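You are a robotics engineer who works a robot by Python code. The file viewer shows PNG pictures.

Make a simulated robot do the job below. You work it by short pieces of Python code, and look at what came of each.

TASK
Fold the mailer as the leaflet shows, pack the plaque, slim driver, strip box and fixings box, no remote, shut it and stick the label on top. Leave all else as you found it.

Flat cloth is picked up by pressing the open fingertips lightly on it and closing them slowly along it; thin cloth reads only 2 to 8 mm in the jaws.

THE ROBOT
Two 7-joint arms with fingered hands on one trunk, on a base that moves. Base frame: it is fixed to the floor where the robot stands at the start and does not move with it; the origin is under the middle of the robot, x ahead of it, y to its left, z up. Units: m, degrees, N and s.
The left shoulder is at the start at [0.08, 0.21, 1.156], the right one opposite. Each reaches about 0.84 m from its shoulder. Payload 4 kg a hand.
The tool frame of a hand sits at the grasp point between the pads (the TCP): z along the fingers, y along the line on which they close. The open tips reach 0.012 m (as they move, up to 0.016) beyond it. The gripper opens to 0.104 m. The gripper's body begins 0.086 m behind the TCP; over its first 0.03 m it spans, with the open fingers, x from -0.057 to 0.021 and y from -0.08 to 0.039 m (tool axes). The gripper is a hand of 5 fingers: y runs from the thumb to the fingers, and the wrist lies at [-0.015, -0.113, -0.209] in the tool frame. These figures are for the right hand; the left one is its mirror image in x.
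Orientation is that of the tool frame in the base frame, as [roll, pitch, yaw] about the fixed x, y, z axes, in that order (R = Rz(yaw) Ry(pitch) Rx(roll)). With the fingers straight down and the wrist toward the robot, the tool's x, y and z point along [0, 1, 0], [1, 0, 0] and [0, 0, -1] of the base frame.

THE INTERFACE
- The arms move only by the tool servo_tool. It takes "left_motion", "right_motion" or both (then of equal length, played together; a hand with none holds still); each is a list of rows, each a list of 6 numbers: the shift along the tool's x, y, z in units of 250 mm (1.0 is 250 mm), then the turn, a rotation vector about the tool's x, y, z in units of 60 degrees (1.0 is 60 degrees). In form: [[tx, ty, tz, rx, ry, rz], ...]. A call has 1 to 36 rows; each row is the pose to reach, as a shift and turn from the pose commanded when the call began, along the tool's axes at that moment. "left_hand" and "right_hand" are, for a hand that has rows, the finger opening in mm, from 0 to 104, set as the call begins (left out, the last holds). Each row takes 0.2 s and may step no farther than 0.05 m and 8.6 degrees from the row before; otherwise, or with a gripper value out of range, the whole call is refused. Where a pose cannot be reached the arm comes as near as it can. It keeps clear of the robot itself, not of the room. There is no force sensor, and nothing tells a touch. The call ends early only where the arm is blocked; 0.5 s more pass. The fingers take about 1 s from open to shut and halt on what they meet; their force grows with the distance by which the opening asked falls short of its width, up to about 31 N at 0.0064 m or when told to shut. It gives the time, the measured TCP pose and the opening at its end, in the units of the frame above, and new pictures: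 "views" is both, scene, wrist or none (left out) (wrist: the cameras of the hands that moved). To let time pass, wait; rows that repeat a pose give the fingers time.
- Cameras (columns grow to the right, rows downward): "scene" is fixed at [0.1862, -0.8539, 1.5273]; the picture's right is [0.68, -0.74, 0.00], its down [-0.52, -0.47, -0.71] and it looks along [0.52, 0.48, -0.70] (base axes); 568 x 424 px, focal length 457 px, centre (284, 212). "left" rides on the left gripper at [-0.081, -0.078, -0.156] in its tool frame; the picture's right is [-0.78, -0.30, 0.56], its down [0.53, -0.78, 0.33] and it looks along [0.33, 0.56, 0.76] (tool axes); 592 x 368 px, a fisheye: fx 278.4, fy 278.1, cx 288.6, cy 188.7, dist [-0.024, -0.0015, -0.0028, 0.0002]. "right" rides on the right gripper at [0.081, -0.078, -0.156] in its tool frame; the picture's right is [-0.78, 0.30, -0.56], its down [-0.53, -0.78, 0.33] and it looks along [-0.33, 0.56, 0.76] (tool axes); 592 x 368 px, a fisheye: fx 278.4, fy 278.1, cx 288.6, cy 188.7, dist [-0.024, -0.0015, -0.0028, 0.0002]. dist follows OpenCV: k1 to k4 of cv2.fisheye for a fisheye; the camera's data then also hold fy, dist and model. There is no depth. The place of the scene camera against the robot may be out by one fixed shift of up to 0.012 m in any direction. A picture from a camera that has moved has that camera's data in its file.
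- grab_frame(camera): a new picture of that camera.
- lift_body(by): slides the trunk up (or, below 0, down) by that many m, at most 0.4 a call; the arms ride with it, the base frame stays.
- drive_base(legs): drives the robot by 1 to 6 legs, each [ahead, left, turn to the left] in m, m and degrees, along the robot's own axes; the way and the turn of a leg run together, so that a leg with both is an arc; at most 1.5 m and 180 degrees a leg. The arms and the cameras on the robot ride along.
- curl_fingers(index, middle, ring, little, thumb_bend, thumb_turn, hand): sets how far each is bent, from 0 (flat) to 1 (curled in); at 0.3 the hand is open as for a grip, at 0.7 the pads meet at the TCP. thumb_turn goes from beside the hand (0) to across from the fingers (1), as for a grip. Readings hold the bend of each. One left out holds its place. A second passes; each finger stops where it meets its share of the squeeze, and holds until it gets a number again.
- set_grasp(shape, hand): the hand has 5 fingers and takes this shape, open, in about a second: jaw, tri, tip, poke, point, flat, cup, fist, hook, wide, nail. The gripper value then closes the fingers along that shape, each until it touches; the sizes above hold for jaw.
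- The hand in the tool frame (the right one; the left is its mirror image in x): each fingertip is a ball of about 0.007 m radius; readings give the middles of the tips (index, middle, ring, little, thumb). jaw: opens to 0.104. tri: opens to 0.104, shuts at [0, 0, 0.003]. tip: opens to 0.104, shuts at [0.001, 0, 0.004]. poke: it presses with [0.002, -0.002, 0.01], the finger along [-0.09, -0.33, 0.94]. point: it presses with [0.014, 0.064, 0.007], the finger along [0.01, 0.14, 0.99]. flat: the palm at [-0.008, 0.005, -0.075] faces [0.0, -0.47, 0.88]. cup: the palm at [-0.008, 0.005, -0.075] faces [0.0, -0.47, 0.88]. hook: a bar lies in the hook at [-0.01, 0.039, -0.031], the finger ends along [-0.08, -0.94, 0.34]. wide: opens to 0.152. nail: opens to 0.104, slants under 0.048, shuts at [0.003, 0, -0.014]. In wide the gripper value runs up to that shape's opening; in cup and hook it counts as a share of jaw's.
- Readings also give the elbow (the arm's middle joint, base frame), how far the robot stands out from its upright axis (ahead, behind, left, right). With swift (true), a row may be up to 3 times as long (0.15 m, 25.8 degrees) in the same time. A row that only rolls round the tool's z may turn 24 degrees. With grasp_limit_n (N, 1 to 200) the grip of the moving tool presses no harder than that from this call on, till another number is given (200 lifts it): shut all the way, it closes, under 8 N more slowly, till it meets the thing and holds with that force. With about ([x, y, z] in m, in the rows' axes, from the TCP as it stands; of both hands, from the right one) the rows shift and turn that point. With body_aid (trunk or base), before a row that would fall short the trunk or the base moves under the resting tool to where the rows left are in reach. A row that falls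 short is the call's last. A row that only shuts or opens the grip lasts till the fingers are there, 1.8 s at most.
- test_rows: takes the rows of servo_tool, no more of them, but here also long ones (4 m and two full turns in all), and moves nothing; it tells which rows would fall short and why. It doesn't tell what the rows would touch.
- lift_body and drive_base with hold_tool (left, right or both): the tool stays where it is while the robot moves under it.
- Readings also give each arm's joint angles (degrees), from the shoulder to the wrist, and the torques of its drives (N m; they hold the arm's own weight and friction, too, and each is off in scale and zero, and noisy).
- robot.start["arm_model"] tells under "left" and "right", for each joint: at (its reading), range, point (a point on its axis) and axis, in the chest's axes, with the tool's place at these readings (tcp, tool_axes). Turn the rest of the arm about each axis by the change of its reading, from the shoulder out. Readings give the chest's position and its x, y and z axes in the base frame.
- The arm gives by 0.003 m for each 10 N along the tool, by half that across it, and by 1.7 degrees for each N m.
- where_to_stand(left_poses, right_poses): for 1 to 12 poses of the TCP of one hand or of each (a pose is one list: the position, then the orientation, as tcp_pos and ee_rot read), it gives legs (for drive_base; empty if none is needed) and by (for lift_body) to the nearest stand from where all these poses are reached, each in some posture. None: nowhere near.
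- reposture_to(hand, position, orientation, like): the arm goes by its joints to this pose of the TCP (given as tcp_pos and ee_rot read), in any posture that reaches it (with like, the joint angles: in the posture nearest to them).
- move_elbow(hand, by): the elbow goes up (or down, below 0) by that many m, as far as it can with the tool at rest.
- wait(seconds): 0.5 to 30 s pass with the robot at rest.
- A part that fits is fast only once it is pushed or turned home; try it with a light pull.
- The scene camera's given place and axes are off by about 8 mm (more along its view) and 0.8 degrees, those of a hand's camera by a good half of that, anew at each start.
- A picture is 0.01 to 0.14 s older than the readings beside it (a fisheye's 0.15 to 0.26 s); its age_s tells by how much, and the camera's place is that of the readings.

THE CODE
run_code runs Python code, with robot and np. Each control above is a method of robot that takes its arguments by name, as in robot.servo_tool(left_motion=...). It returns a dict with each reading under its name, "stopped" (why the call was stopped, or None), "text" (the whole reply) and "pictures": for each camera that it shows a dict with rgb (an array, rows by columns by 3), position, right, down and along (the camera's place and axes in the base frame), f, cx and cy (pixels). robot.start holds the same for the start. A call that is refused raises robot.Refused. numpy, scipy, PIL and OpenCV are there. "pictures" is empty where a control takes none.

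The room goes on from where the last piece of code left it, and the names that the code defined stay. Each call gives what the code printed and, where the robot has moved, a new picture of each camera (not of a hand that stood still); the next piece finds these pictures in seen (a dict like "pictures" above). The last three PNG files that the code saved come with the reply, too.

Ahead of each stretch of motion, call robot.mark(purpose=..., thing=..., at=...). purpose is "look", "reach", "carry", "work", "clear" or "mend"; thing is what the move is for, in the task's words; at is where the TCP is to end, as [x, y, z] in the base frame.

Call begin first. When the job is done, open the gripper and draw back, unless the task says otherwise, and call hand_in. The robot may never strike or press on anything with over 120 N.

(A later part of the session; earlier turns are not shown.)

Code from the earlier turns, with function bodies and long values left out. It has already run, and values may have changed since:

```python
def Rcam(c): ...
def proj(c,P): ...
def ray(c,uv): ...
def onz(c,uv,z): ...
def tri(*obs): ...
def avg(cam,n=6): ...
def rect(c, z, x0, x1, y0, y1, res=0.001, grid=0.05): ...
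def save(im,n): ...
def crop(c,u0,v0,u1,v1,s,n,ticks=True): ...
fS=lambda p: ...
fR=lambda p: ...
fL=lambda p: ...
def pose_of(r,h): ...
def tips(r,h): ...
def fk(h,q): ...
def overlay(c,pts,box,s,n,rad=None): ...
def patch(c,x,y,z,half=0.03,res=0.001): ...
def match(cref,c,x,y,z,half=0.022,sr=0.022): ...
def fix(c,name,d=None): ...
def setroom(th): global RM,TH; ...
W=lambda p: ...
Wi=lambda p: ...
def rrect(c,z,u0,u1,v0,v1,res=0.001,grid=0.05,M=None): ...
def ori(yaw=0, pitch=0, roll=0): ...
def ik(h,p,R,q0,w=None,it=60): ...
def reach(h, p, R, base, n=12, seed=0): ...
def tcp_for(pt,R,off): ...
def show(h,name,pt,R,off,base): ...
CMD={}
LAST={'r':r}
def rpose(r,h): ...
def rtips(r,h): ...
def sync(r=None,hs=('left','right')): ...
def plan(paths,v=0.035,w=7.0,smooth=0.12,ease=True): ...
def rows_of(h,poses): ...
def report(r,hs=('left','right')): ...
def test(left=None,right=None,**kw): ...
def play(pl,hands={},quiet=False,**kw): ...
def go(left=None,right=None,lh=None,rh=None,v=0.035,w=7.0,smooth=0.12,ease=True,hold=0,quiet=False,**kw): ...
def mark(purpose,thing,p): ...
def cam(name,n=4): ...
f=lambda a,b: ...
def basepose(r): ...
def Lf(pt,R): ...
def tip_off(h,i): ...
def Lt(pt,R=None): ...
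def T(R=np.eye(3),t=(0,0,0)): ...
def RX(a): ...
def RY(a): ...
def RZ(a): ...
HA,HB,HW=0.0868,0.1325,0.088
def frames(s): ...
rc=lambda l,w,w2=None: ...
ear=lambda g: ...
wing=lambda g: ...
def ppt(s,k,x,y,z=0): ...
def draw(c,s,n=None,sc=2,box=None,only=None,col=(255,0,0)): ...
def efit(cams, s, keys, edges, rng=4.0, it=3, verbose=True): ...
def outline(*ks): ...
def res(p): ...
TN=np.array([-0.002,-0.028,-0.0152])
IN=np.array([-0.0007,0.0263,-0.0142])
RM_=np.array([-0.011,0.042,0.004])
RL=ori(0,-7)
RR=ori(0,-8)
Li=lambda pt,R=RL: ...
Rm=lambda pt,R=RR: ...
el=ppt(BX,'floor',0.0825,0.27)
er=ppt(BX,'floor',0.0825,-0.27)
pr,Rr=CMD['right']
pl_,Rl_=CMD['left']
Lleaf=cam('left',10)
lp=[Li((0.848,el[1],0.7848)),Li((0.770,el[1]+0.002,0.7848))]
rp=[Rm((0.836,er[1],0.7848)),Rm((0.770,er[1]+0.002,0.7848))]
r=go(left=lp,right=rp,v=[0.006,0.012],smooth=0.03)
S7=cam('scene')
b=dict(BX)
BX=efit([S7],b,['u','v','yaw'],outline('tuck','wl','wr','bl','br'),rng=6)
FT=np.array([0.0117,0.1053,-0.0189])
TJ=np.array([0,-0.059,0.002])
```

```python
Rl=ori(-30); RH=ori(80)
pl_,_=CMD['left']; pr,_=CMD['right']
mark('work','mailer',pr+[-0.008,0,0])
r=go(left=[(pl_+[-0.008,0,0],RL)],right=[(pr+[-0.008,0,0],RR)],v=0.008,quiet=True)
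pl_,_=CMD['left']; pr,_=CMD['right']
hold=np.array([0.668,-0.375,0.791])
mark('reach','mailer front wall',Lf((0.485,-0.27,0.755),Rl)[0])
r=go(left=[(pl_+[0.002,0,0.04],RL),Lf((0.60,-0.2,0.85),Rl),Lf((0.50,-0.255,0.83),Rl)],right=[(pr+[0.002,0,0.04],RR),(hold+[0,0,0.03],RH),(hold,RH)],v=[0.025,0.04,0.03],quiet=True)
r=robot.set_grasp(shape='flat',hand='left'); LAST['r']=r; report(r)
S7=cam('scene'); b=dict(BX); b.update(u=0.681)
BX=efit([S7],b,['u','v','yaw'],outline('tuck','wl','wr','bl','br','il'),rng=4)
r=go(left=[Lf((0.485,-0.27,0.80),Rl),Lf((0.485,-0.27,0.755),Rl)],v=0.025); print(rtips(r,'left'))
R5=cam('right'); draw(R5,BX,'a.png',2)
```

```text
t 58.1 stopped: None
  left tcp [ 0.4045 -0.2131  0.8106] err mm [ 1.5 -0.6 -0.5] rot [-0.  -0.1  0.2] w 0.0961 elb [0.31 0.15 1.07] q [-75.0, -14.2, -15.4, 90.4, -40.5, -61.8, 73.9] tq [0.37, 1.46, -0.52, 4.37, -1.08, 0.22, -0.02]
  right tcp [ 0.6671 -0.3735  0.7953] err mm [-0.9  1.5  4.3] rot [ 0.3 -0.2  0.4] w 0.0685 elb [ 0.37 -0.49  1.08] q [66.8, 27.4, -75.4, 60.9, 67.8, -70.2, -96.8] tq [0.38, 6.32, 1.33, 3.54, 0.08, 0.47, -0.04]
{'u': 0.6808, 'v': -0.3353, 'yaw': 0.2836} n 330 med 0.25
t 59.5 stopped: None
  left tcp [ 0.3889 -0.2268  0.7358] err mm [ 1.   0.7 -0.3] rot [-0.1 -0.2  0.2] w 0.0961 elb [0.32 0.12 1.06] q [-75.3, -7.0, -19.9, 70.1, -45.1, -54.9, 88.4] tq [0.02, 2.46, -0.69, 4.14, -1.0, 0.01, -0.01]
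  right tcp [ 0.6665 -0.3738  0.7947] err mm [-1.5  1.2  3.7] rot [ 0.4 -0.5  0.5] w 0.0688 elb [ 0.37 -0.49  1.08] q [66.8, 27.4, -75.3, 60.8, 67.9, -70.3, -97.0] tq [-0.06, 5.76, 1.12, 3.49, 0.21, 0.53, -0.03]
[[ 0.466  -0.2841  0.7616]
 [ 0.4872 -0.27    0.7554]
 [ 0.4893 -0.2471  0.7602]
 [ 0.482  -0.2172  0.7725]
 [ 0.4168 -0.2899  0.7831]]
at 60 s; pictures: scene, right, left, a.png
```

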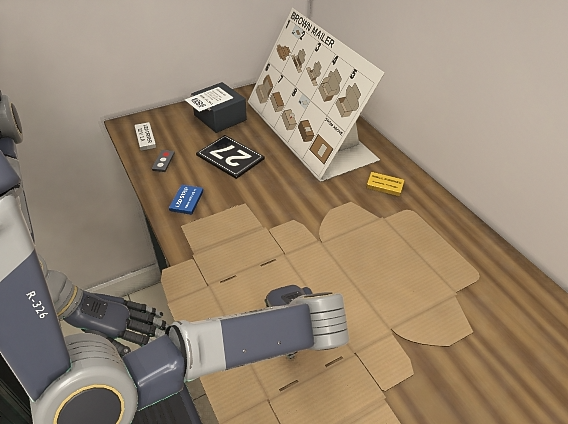

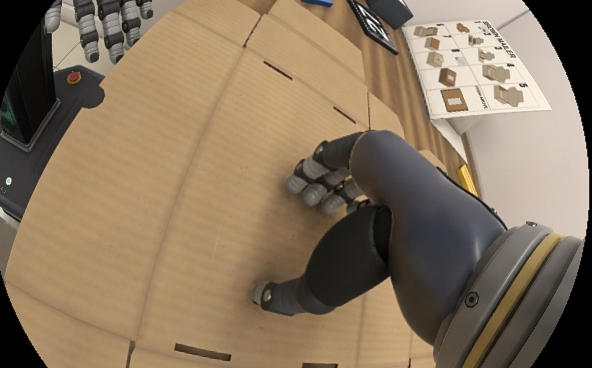

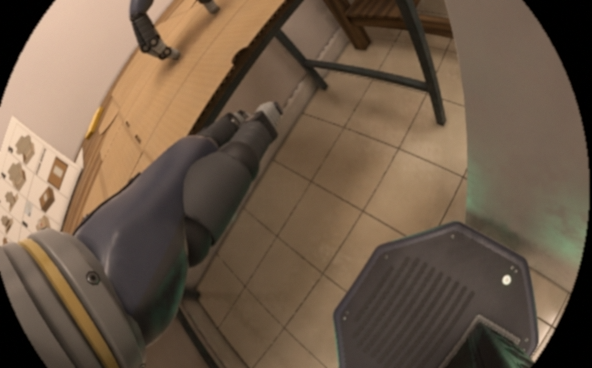

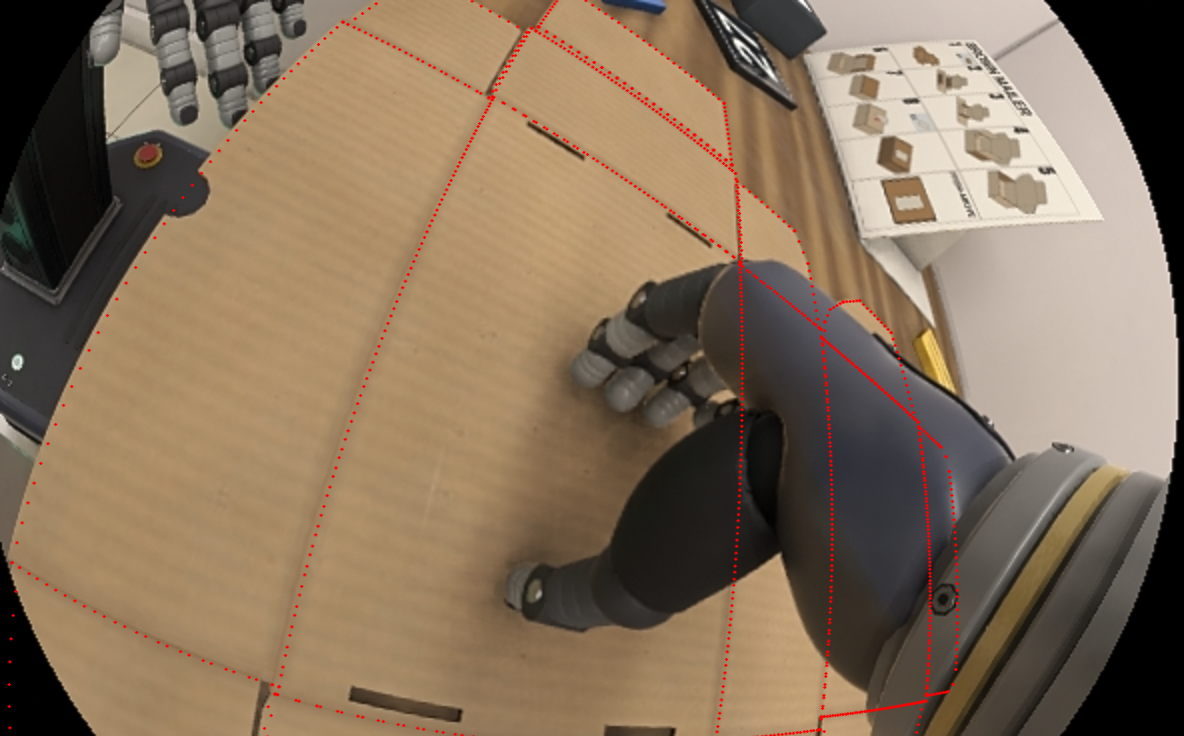

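```python
def arcpt(s,panel,key,th,x,y,n):
    s2=dict(s); s2[key]=th; return ppt(s2,panel,x,y,-n)
fp=lambda th:Lf(arcpt(BX,'front','front',th,0.072,-0.065,0.010+0.002*np.sin(np.radians(th))),Rl)
mark('work','mailer front wall',fp(50)[0])
r=go(left=[Lf((0.519,-0.27,0.755),Rl),Lf((0.520,-0.27,0.775),Rl)]+[fp(t) for t in (15,27,39,50)],v=0.012); print(rtips(r,'left'))
S7=cam('scene'); R5=cam('right'); b=dict(BX); b.update(front=52)
b=efit([S7],b,['u','v','yaw'],outline('tuck','wl','wr','bl','br'),rng=4)
draw(R5,b,'a.png',2); draw(S7,b,'b.png',3,(140,170,520,424))
```

```text
t 62.2 stopped: None
  left tcp [ 0.441  -0.2286  0.8097] err mm [-0.5 -0.1 -1.1] rot [0.  0.2 0.4] w 0.0961 elb [0.31 0.14 1.06] q [-69.7, -10.9, -12.7, 88.2, -36.4, -57.9, 65.8] tq [0.85, 3.38, -0.3, 5.12, -2.04, 0.49, -0.09]
  right tcp [ 0.6695 -0.3739  0.7953] err mm [1.5 1.1 4.3] rot [ 0.1 -0.5  0.2] w 0.0701 elb [ 0.37 -0.49  1.08] q [66.7, 27.4, -75.4, 61.1, 67.7, -70.0, -96.5] tq [1.01, 5.74, 0.82, 2.53, -0.43, -0.31, -0.04]
[[ 0.5184 -0.2856  0.8349]
 [ 0.5395 -0.2714  0.8285]
 [ 0.5412 -0.2473  0.8315]
 [ 0.533  -0.2177  0.8442]
 [ 0.4694 -0.2917  0.8567]]
{'u': 0.6879, 'v': -0.3321, 'yaw': -2.1613} n 264 med 0.26
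at 62 s; pictures: scene, left, a.png, b.png
```

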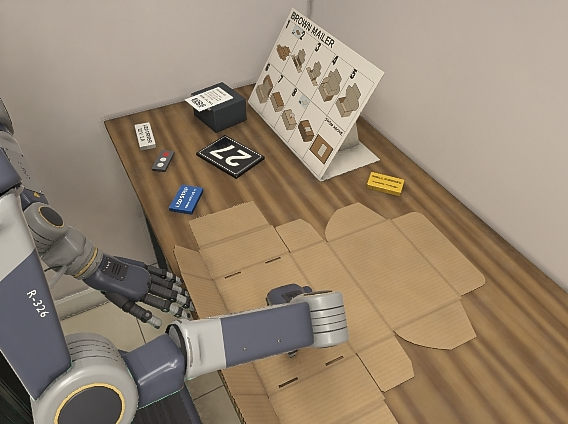

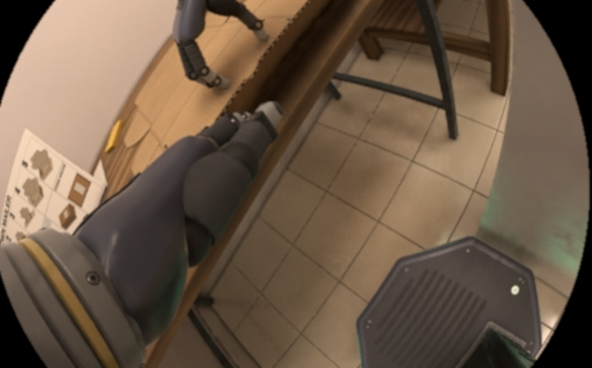

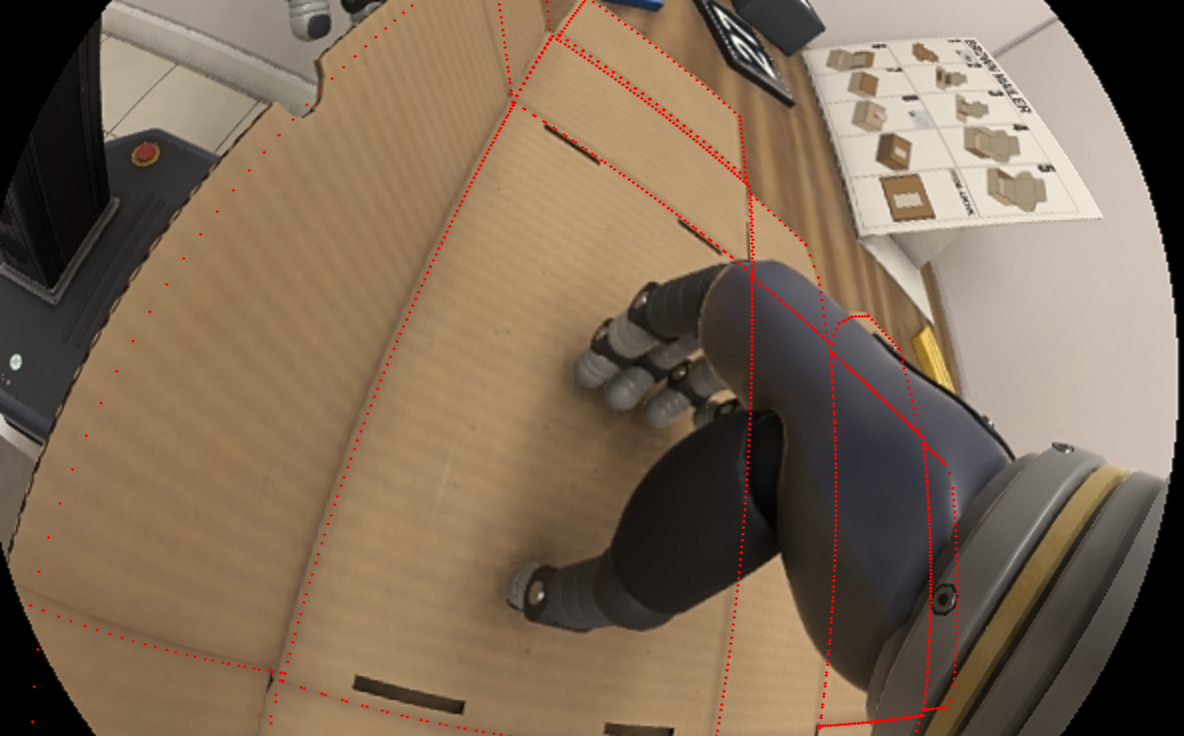

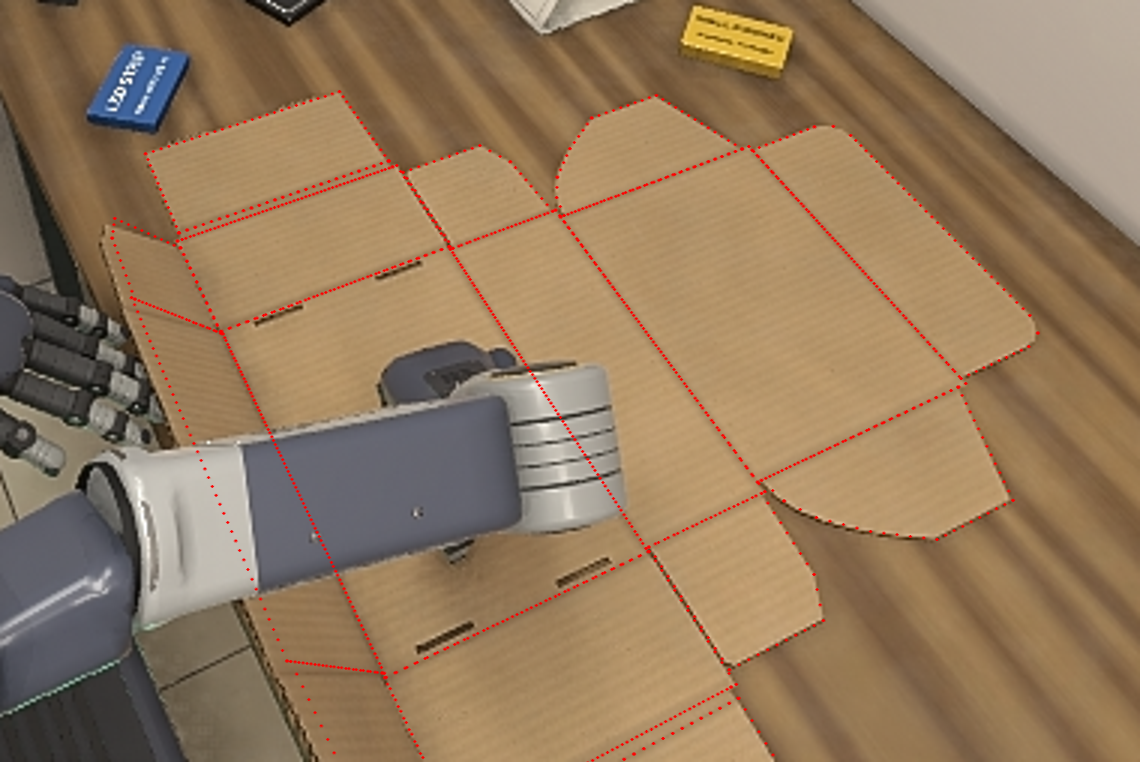

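```python
b['front']=44
FE=[('front',(HW,0.02),(HW,0.13)),('front',(HW,-0.02),(HW,-0.10))]
BX=efit([R5],b,['front'],FE,rng=10)
hold=np.array([0.668,-0.375,0.7875])
fp=lambda th,y:Lf(arcpt(BX,'front','front',th,0.074,y,0.010+0.001*np.sin(np.radians(th))),Rl)
mark('work','mailer front wall',fp(112,0)[0])
ths=(48,60,72,85,98,112); ys=(-0.05,-0.025,-0.005,0,0,0)
r=go(left=[fp(t,y) for t,y in zip(ths,ys)],right=[(hold,RH)],v=0.012); print(rtips(r,'left'),r['left_bend'],r['right_bend'])
S7=cam('scene'); R5=cam('right'); b=dict(BX); b.update(front=108)
b=efit([S7],b,['u','v','yaw'],outline('tuck','wl','wr','bl','br'),rng=5)
draw(R5,b,'a.png',2); draw(S7,b,'b.png',3,(140,170,520,424))
```

```text
{'front': 42.524} n 30 med 0.5
t 64.9 stopped: None
  left tcp [ 0.5207 -0.2882  0.8367] err mm [-1.1 -1.2  0.9] rot [-0.1 -0.3 -0.1] w 0.0961 elb [0.33 0.07 1.05] q [-63.5, 3.2, -8.6, 81.2, -27.8, -58.0, 50.9] tq [2.72, 5.18, 0.66, 4.6, -1.28, 0.5, 0.02]
  right tcp [ 0.6694 -0.3744  0.7948] err mm [1.4 0.6 7.3] rot [ 0.4 -0.5  0.4] w 0.0696 elb [ 0.37 -0.49  1.09] q [66.5, 28.3, -76.7, 60.4, 69.4, -69.2, -96.7] tq [-0.06, 4.55, -0.54, 0.92, -0.81, 0.12, 0.13]
[[ 0.5973 -0.3459  0.8627]
 [ 0.6187 -0.3319  0.8565]
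 [ 0.6224 -0.3104  0.8625]
 [ 0.6099 -0.2773  0.869 ]
 [ 0.5481 -0.3515  0.884 ]] [0.0, 0.0, 0.0, 0.04, 0.7, 0.0] [0.43, 0.44, 0.43, 0.44, 0.43, 0.99]
{'u': 0.6883, 'v': -0.3322, 'yaw': -2.3224} n 264 med 0.27
at 65 s; pictures: scene, left, a.png, b.png
```

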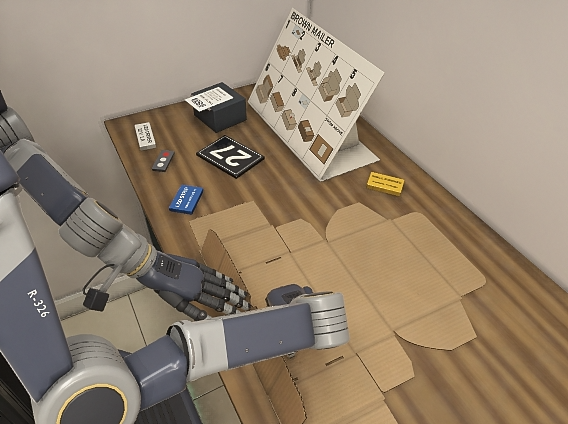

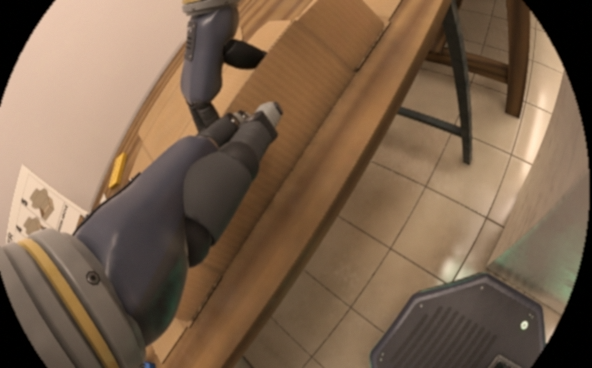

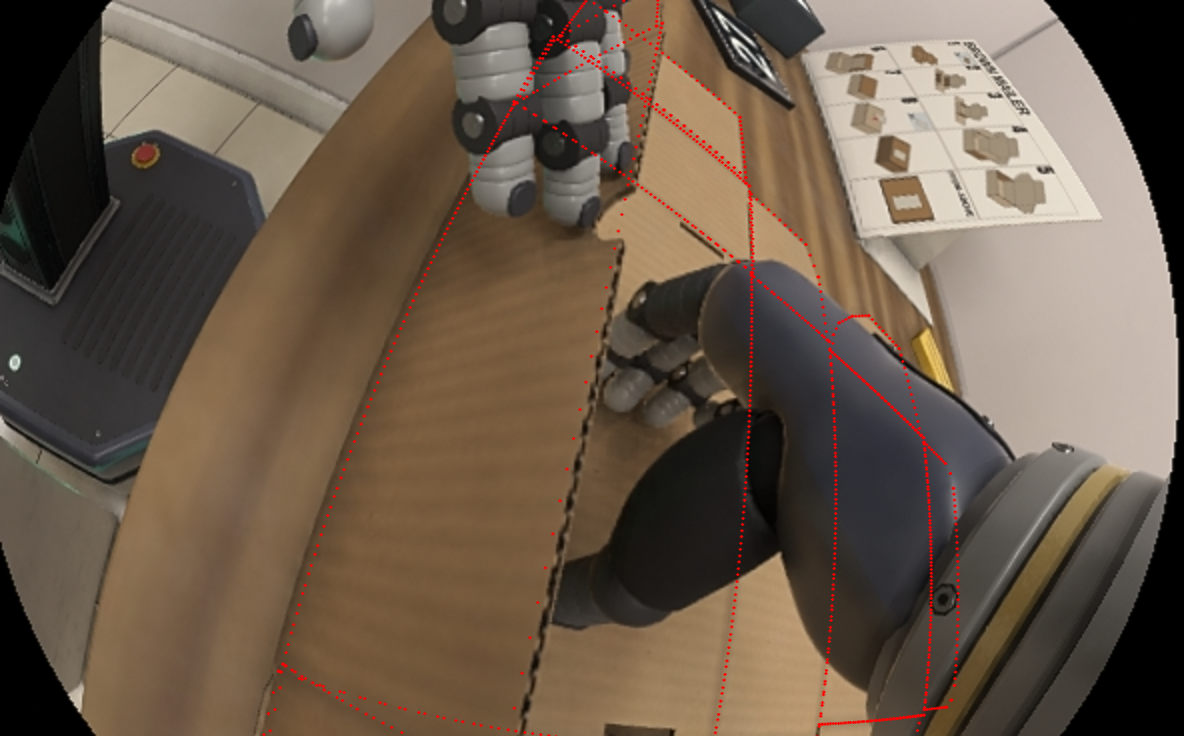

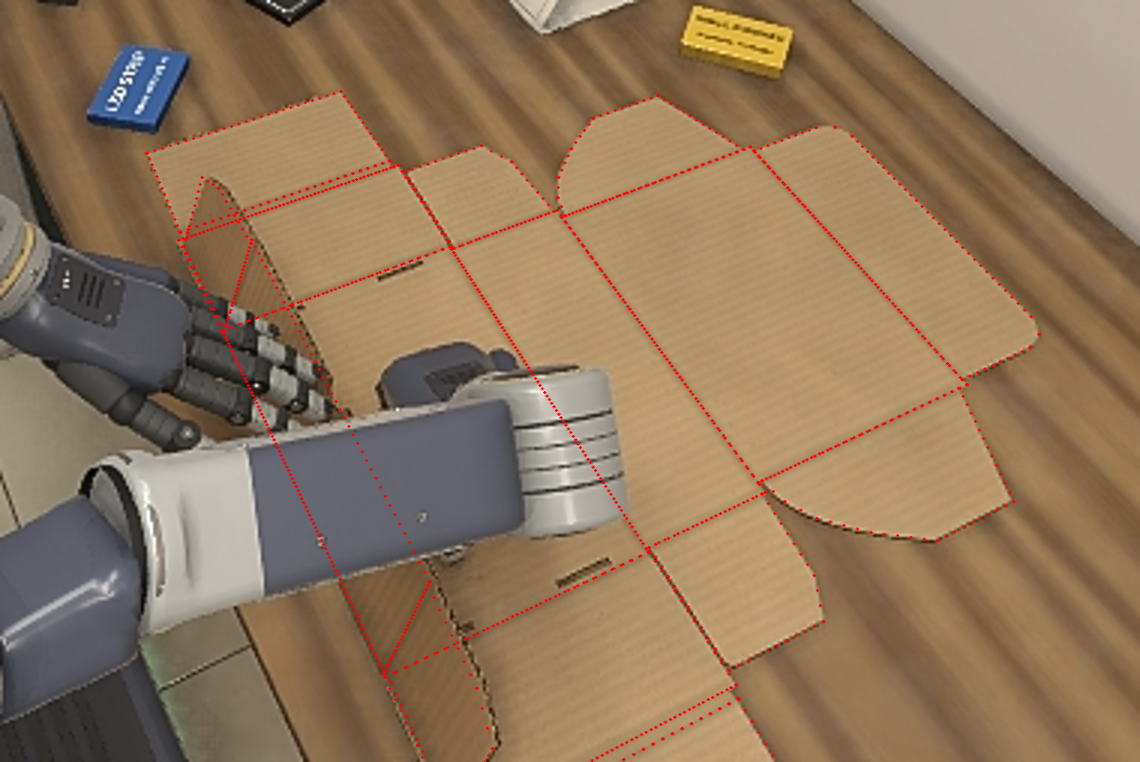

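```python
BX=efit([R5],b,['front'],FE,rng=6)
mark('clear','mailer front wall',fp(55,0)[0])
r=go(left=[fp(90,0),fp(70,0),fp(52,0)],v=0.02); print(rtips(r,'left')[1])
S7=cam('scene'); R5=cam('right'); b=dict(BX); b.update(front=80)
draw(R5,b,'a.png',2); draw(S7,b,'b.png',3,(140,170,520,424))
```

```text
{'front': 110.5076} n 34 med 0.32
t 66.4 stopped: None
  left tcp [ 0.4508 -0.2831  0.8145] err mm [ 0.3  0.9 -0.3] rot [ 0.1 -0.   0.2] w 0.0961 elb [0.33 0.08 1.05] q [-69.6, -0.1, -15.4, 80.2, -34.3, -61.1, 66.4] tq [0.62, 4.23, -0.17, 4.4, -0.84, 0.33, -0.08]
  right tcp [ 0.668  -0.3753  0.7944] err mm [-0.  -0.3  6.9] rot [ 0.6 -0.6  0.2] w 0.0683 elb [ 0.37 -0.49  1.09] q [66.6, 28.2, -76.6, 60.2, 69.7, -69.3, -97.0] tq [0.36, 3.93, 0.02, 1.26, -0.63, 0.36, -0.02]
[ 0.5492 -0.3263  0.8337]
at 66 s; pictures: scene, left, a.png, b.png
```

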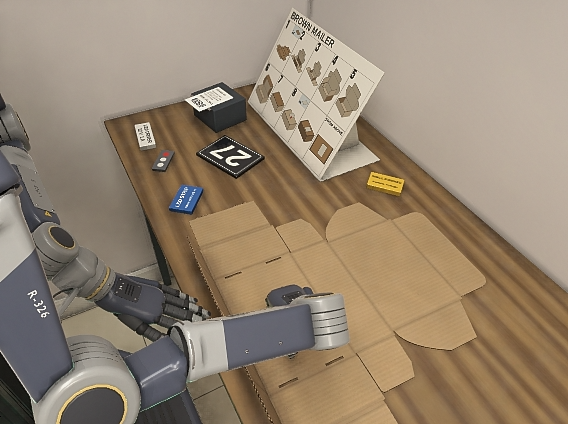

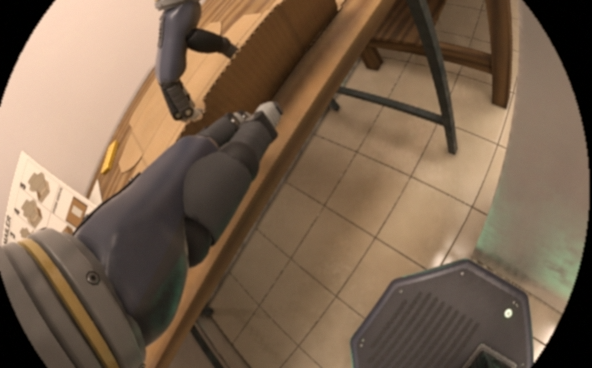

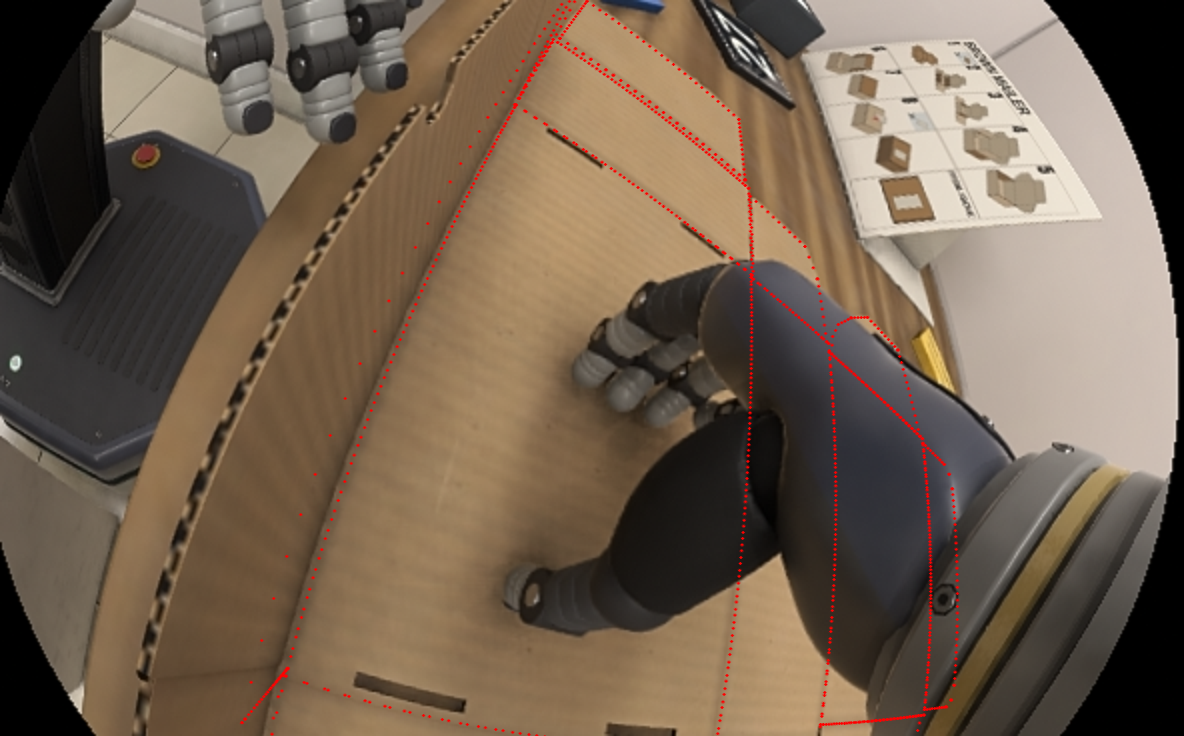

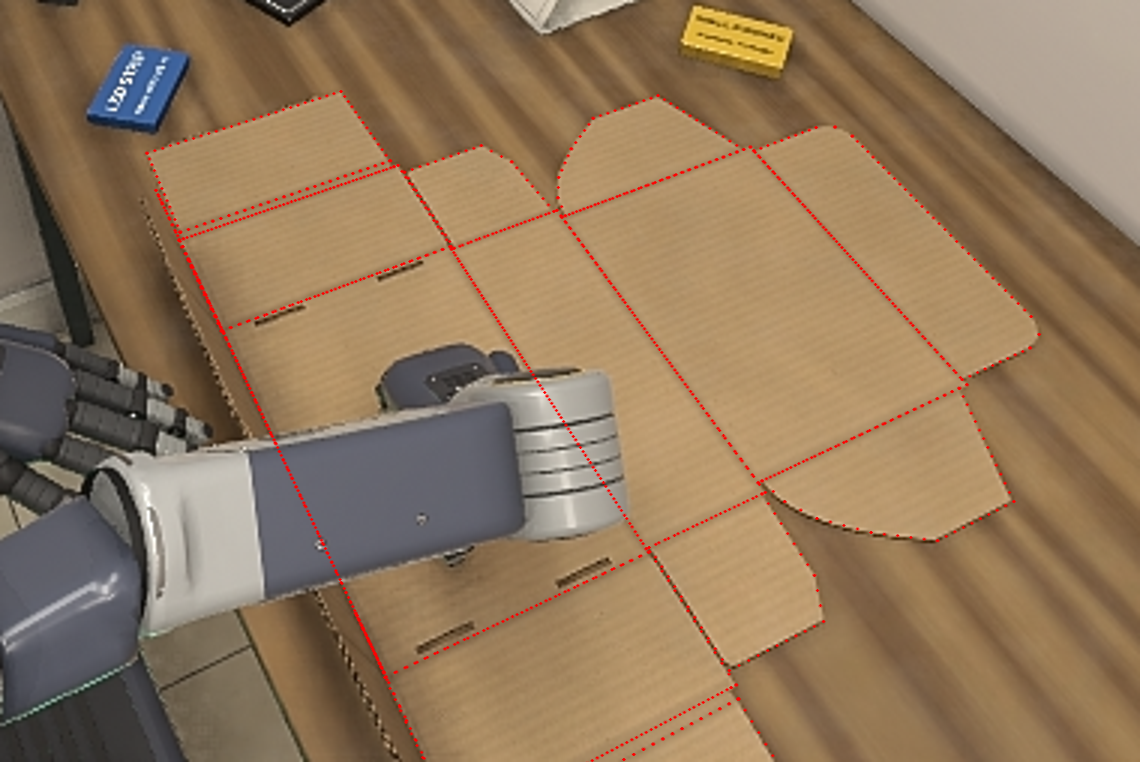

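```python
b['front']=68; BX=efit([R5],b,['front'],FE,rng=8)
hold=ppt(BX,'floor',0.03,-0.04); hold[2]=0.7875; RH=ori(85)
p,R=CMD['right']
mark('work','mailer front wall',fp(135,0)[0])
r=go(left=[fp(56,0),fp(60,0),fp(64,0)],right=[(p+[0,0,0.016],R),(hold+[0,0,0.016],RH),(hold,RH)],v=0.015,quiet=True)
fp=lambda th,y:Lf(arcpt(BX,'front','front',th,0.070,y,0.0105),Rl)
r=go(left=[fp(t,0) for t in (75,90,105,120,135)],v=0.016); print(rtips(r,'left'),r['left_bend'],r['right_bend'])
S7=cam('scene'); R5=cam('right'); b=dict(BX); b.update(front=134)
b=efit([S7],b,['u','v','yaw'],outline('tuck','wl','wr','bl','br'),rng=5); b=efit([R5],b,['front'],FE,rng=8)
draw(R5,b,'a.png',2); draw(S7,b,'b.png',3,(140,170,520,424))
```

```text
{'front': 69.13} n 25 med 0.42
t 70.2 stopped: None
  left tcp [ 0.5462 -0.2881  0.8209] err mm [-0.3 -0.2  0.9] rot [-0.1 -0.5 -0.2] w 0.0961 elb [0.34 0.06 1.06] q [-59.9, 5.2, -8.0, 76.0, -26.6, -53.0, 48.1] tq [2.63, 5.5, 0.72, 4.07, -1.34, 0.47, 0.09]
  right tcp [ 0.7169 -0.3724  0.7947] err mm [0.2 1.  7.2] rot [ 0.4 -0.5  0. ] w 0.0694 elb [ 0.44 -0.5   1.11] q [48.3, 36.6, -68.6, 45.7, 78.1, -68.4, -102.4] tq [0.07, 6.63, 0.1, 1.51, -0.76, 0.79, -0.11]
[[ 0.6227 -0.3459  0.8472]
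 [ 0.6408 -0.333   0.8375]
 [ 0.6478 -0.3094  0.8472]
 [ 0.6371 -0.2778  0.8548]
 [ 0.5734 -0.3514  0.8683]] [0.0, 0.01, 0.0, 0.02, 0.7, 0.0] [0.43, 0.43, 0.43, 0.44, 0.43, 0.99]
{'u': 0.6885, 'v': -0.3321, 'yaw': -2.3507} n 264 med 0.26
{'front': 130.2475} n 36 med 0.41
at 70 s; pictures: scene, right, left, a.png, b.png
```

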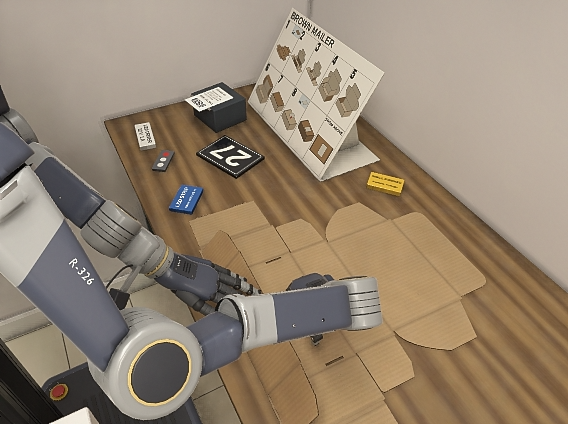

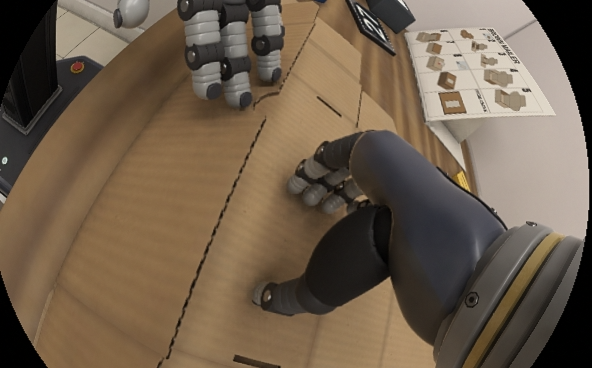

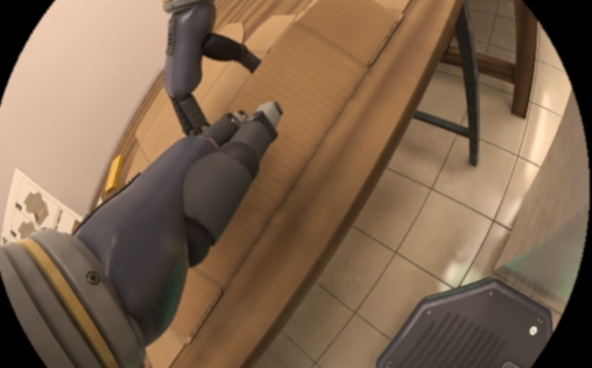

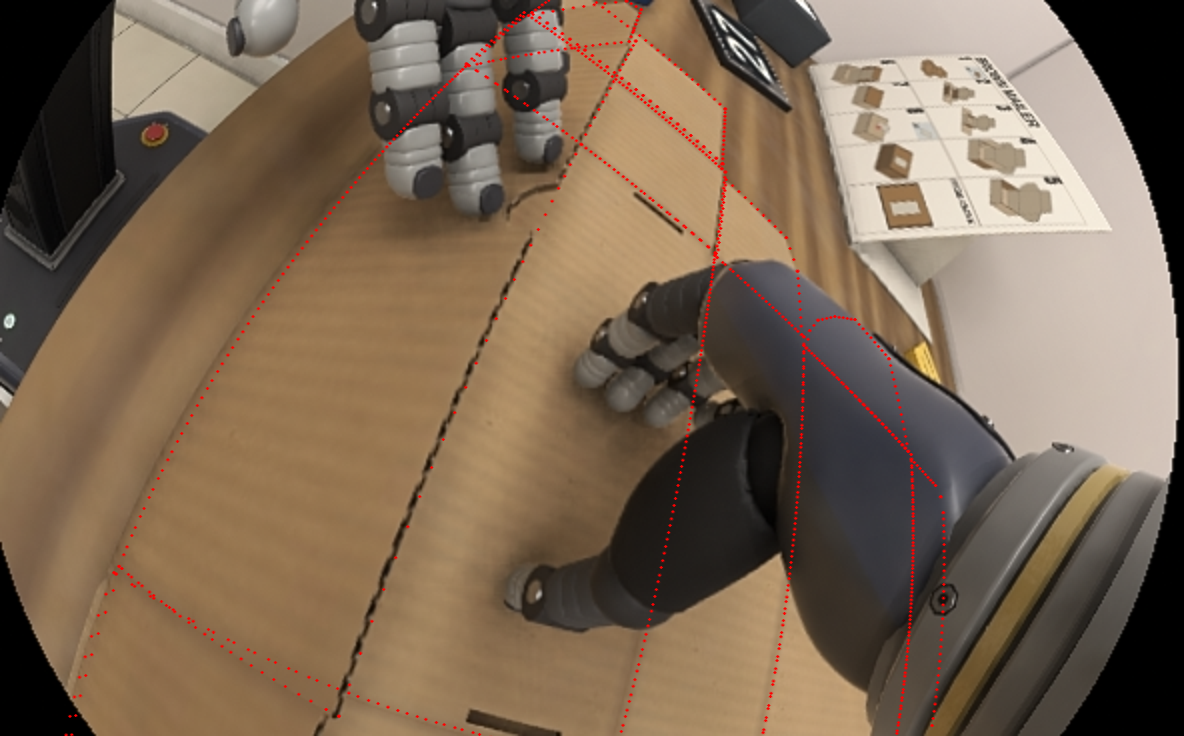

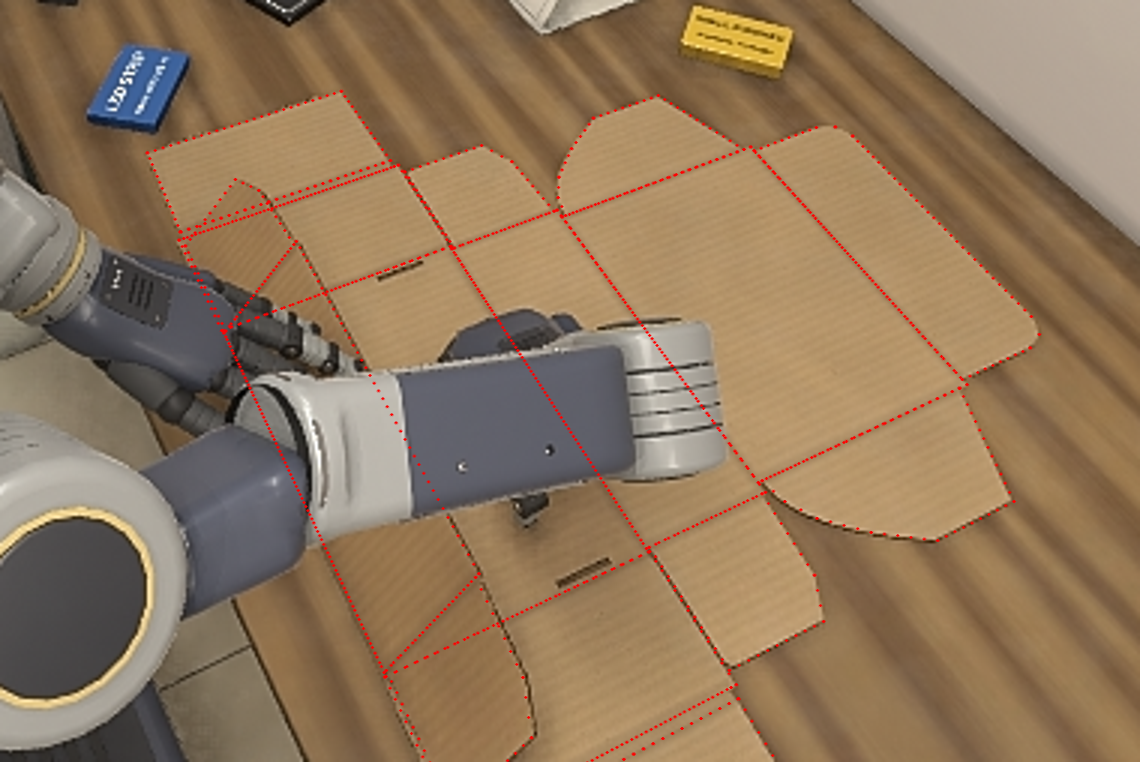

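```python
BX=b
mark('work','mailer front wall',fp(138,0)[0])
r=go(left=[fp(138,0)],v=0.01,quiet=True)
R5=cam('right'); b=efit([R5],BX,['front'],FE,rng=6)
mark('clear','mailer front wall',fp(65,0)[0])
r=go(left=[fp(t,0) for t in (120,100,82,65)],v=0.022,quiet=True)
R5=cam('right'); b['front']=88; draw(R5,b,'a.png',2)
```

```text
{'front': 133.1452} n 38 med 0.47
at 73 s; pictures: scene, left, a.png
```

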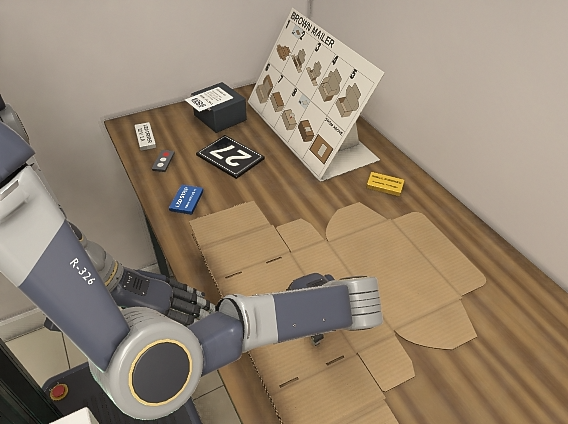

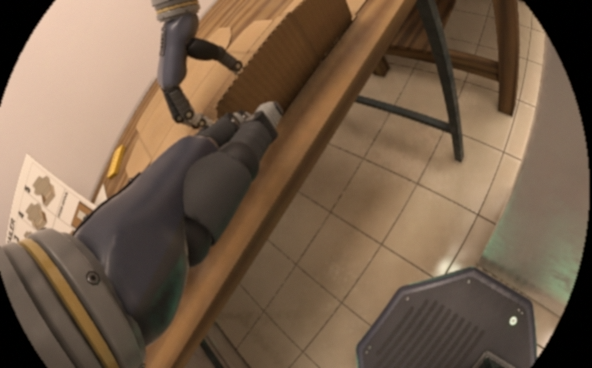

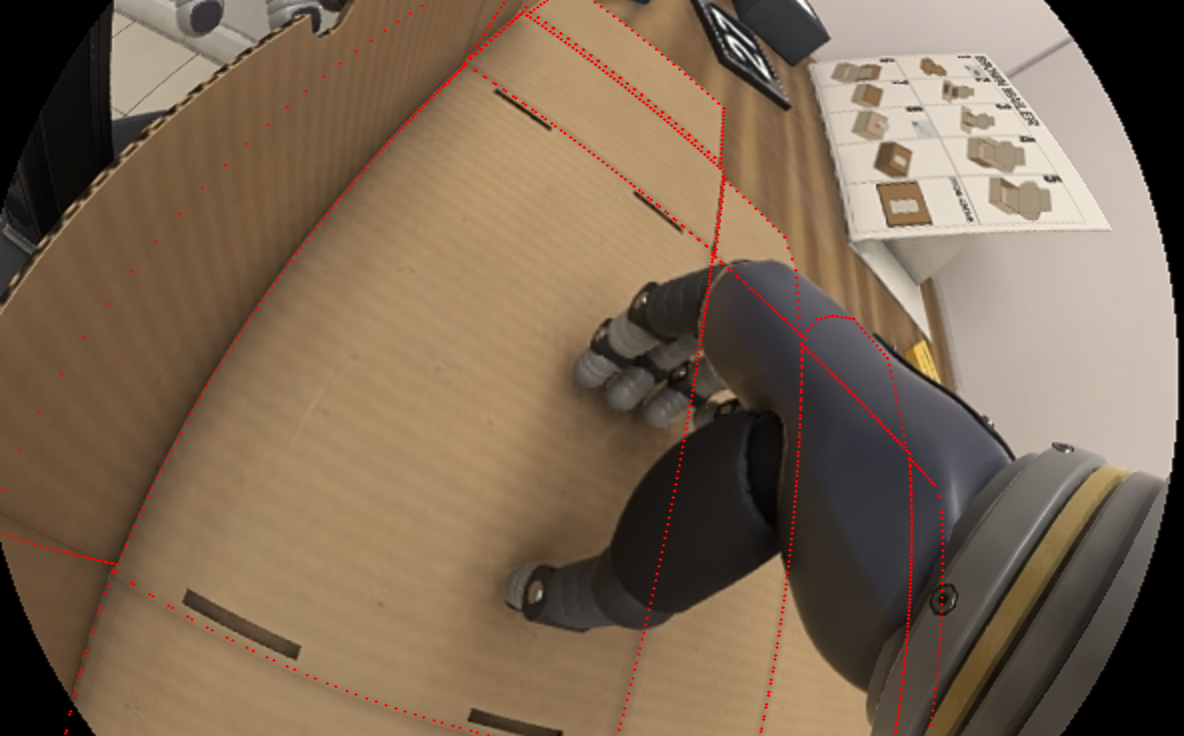

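```python
b['front']=76; FE2=[('front',(HW,0.02),(HW,0.09))]
BX=efit([R5],b,['front'],FE2,rng=8); print(LAST['r']['time'])
r=robot.wait(seconds=3); LAST['r']=r
R6=cam('right'); BX=efit([R6],BX,['front'],FE2,rng=4); print(r['time'])
draw(R6,BX,'a.png',3,(0,0,300,200))
```

```text
{'front': 74.7839} n 11 med 0.26
72.6
{'front': 75.0579} n 7 med 0.41
75.6
at 76 s; pictures: scene, a.png
```

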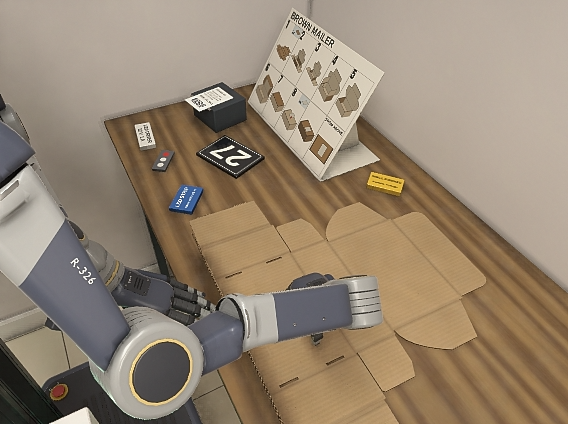

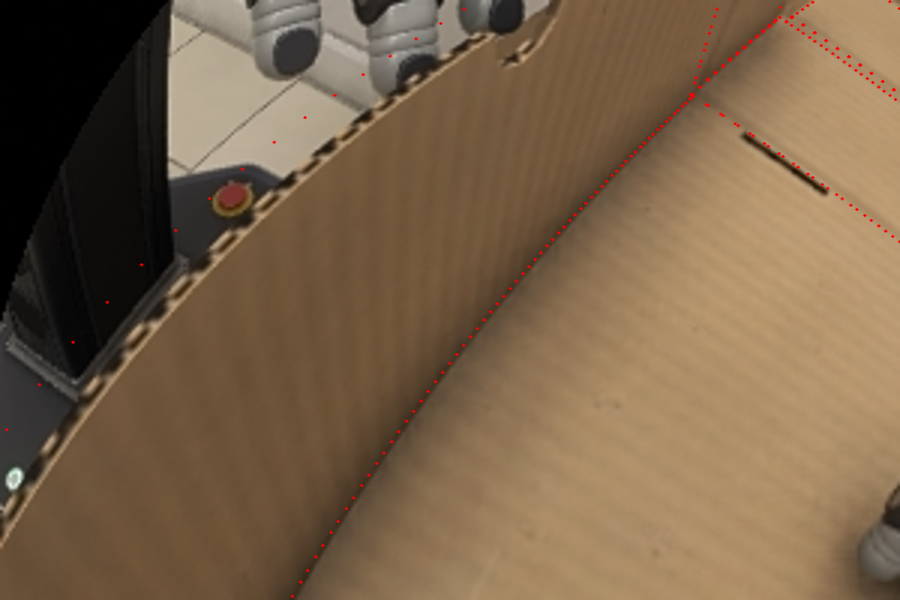

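```python
b['front']=81
efit([R5],b,['front'],FE2,rng=6); BX=efit([R6],b,['front'],FE2,rng=6)
S7=cam('scene'); efit([S7],BX,['front'],[('front',(HW,0.09),(HW,0.13)),('fr',(0,-0.085),(0.058,-0.081)),('fl',(0,0.085),(0.058,0.081))],rng=3)
draw(R6,BX,'a.png',3,(0,0,300,200)); draw(S7,BX,'b.png',4,(160,200,360,424))
```

```text
{'front': 81.0} n 1 med 0.0
{'front': 80.6989} n 10 med 0.7
{'front': 80.9263} n 29 med 0.5
at 76 s; pictures: a.png, b.png
```

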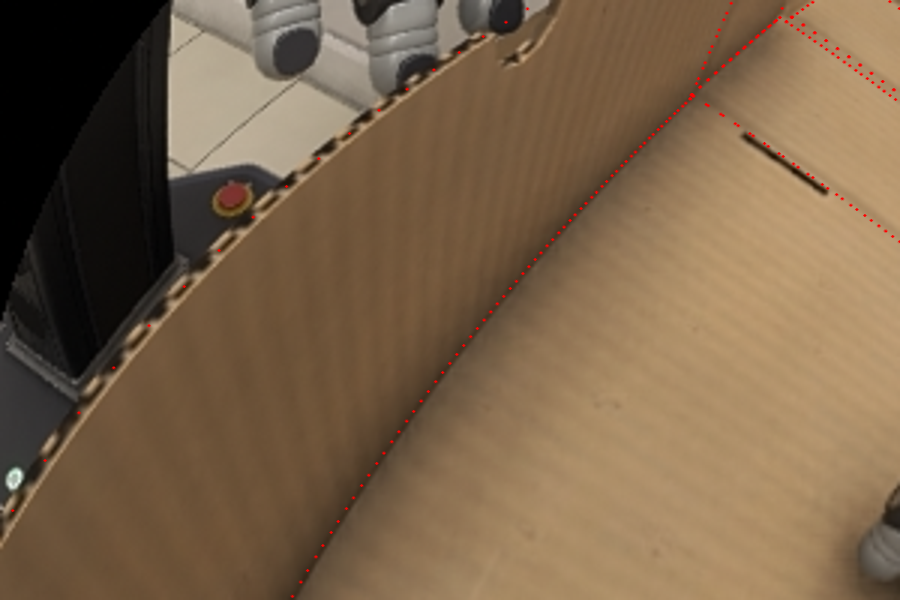

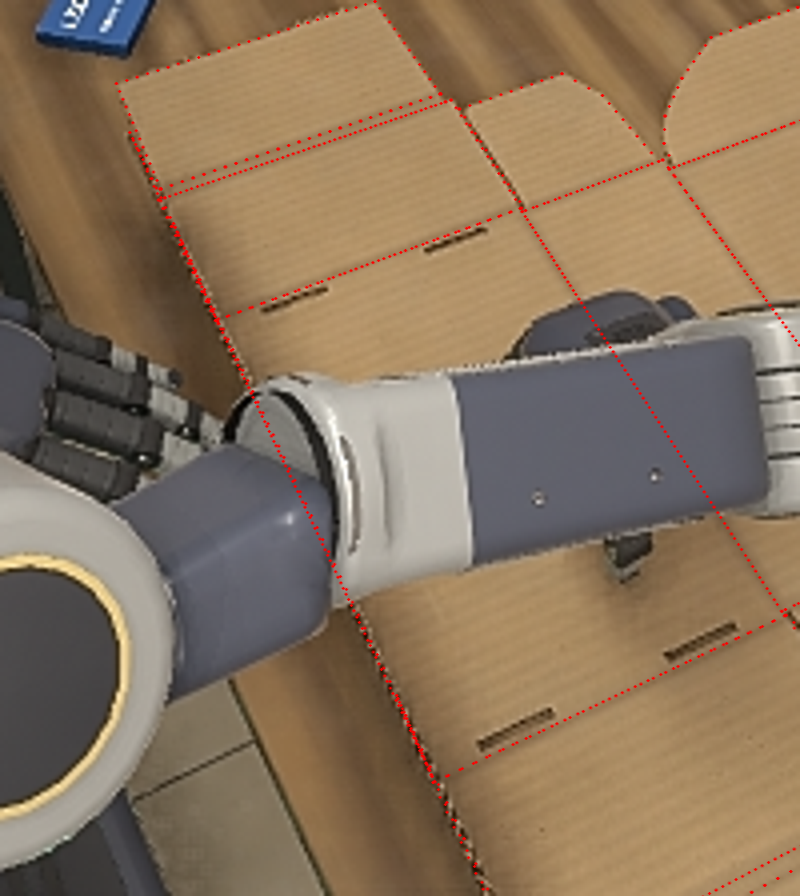

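```python
mark('work','mailer front wall',fp(152,0)[0])
r=go(left=[fp(t,0) for t in (80,98,116,134,152)],v=0.018); print(rtips(r,'left')[1:3])
R5=cam('right'); S7=cam('scene'); b=dict(BX); b['front']=146
b=efit([R5],b,['front'],FE,rng=6); draw(R5,b,'a.png',2)
efit([S7],b,['front'],[('front',(HW,0.09),(HW,0.13))]+outline('fr','fl'),rng=3);
```

```text
t 77.5 stopped: None
  left tcp [ 0.5617 -0.2894  0.8089] err mm [ 0.1 -1.1  3.7] rot [-0.9 -1.9 -0.2] w 0.0961 elb [0.34 0.05 1.06] q [-63.7, 6.0, -1.7, 72.5, -28.5, -48.6, 47.9] tq [3.69, 4.77, 1.44, 2.34, -0.98, 0.08, 0.16]
  right tcp [ 0.7181 -0.3732  0.7954] err mm [1.5 0.2 7.9] rot [ 0.3 -0.9 -0.2] w 0.0704 elb [ 0.44 -0.5   1.11] q [48.1, 36.7, -68.5, 45.5, 78.1, -68.0, -102.5] tq [-0.01, 5.0, -0.36, 0.9, -0.52, -0.55, 0.03]
[[ 0.6583 -0.335   0.8327]
 [ 0.6622 -0.3107  0.8372]]
{'front': 150.3699} n 35 med 0.16
{'front': 151.6773} n 59 med 0.59
at 77 s; pictures: scene, left, a.png
```

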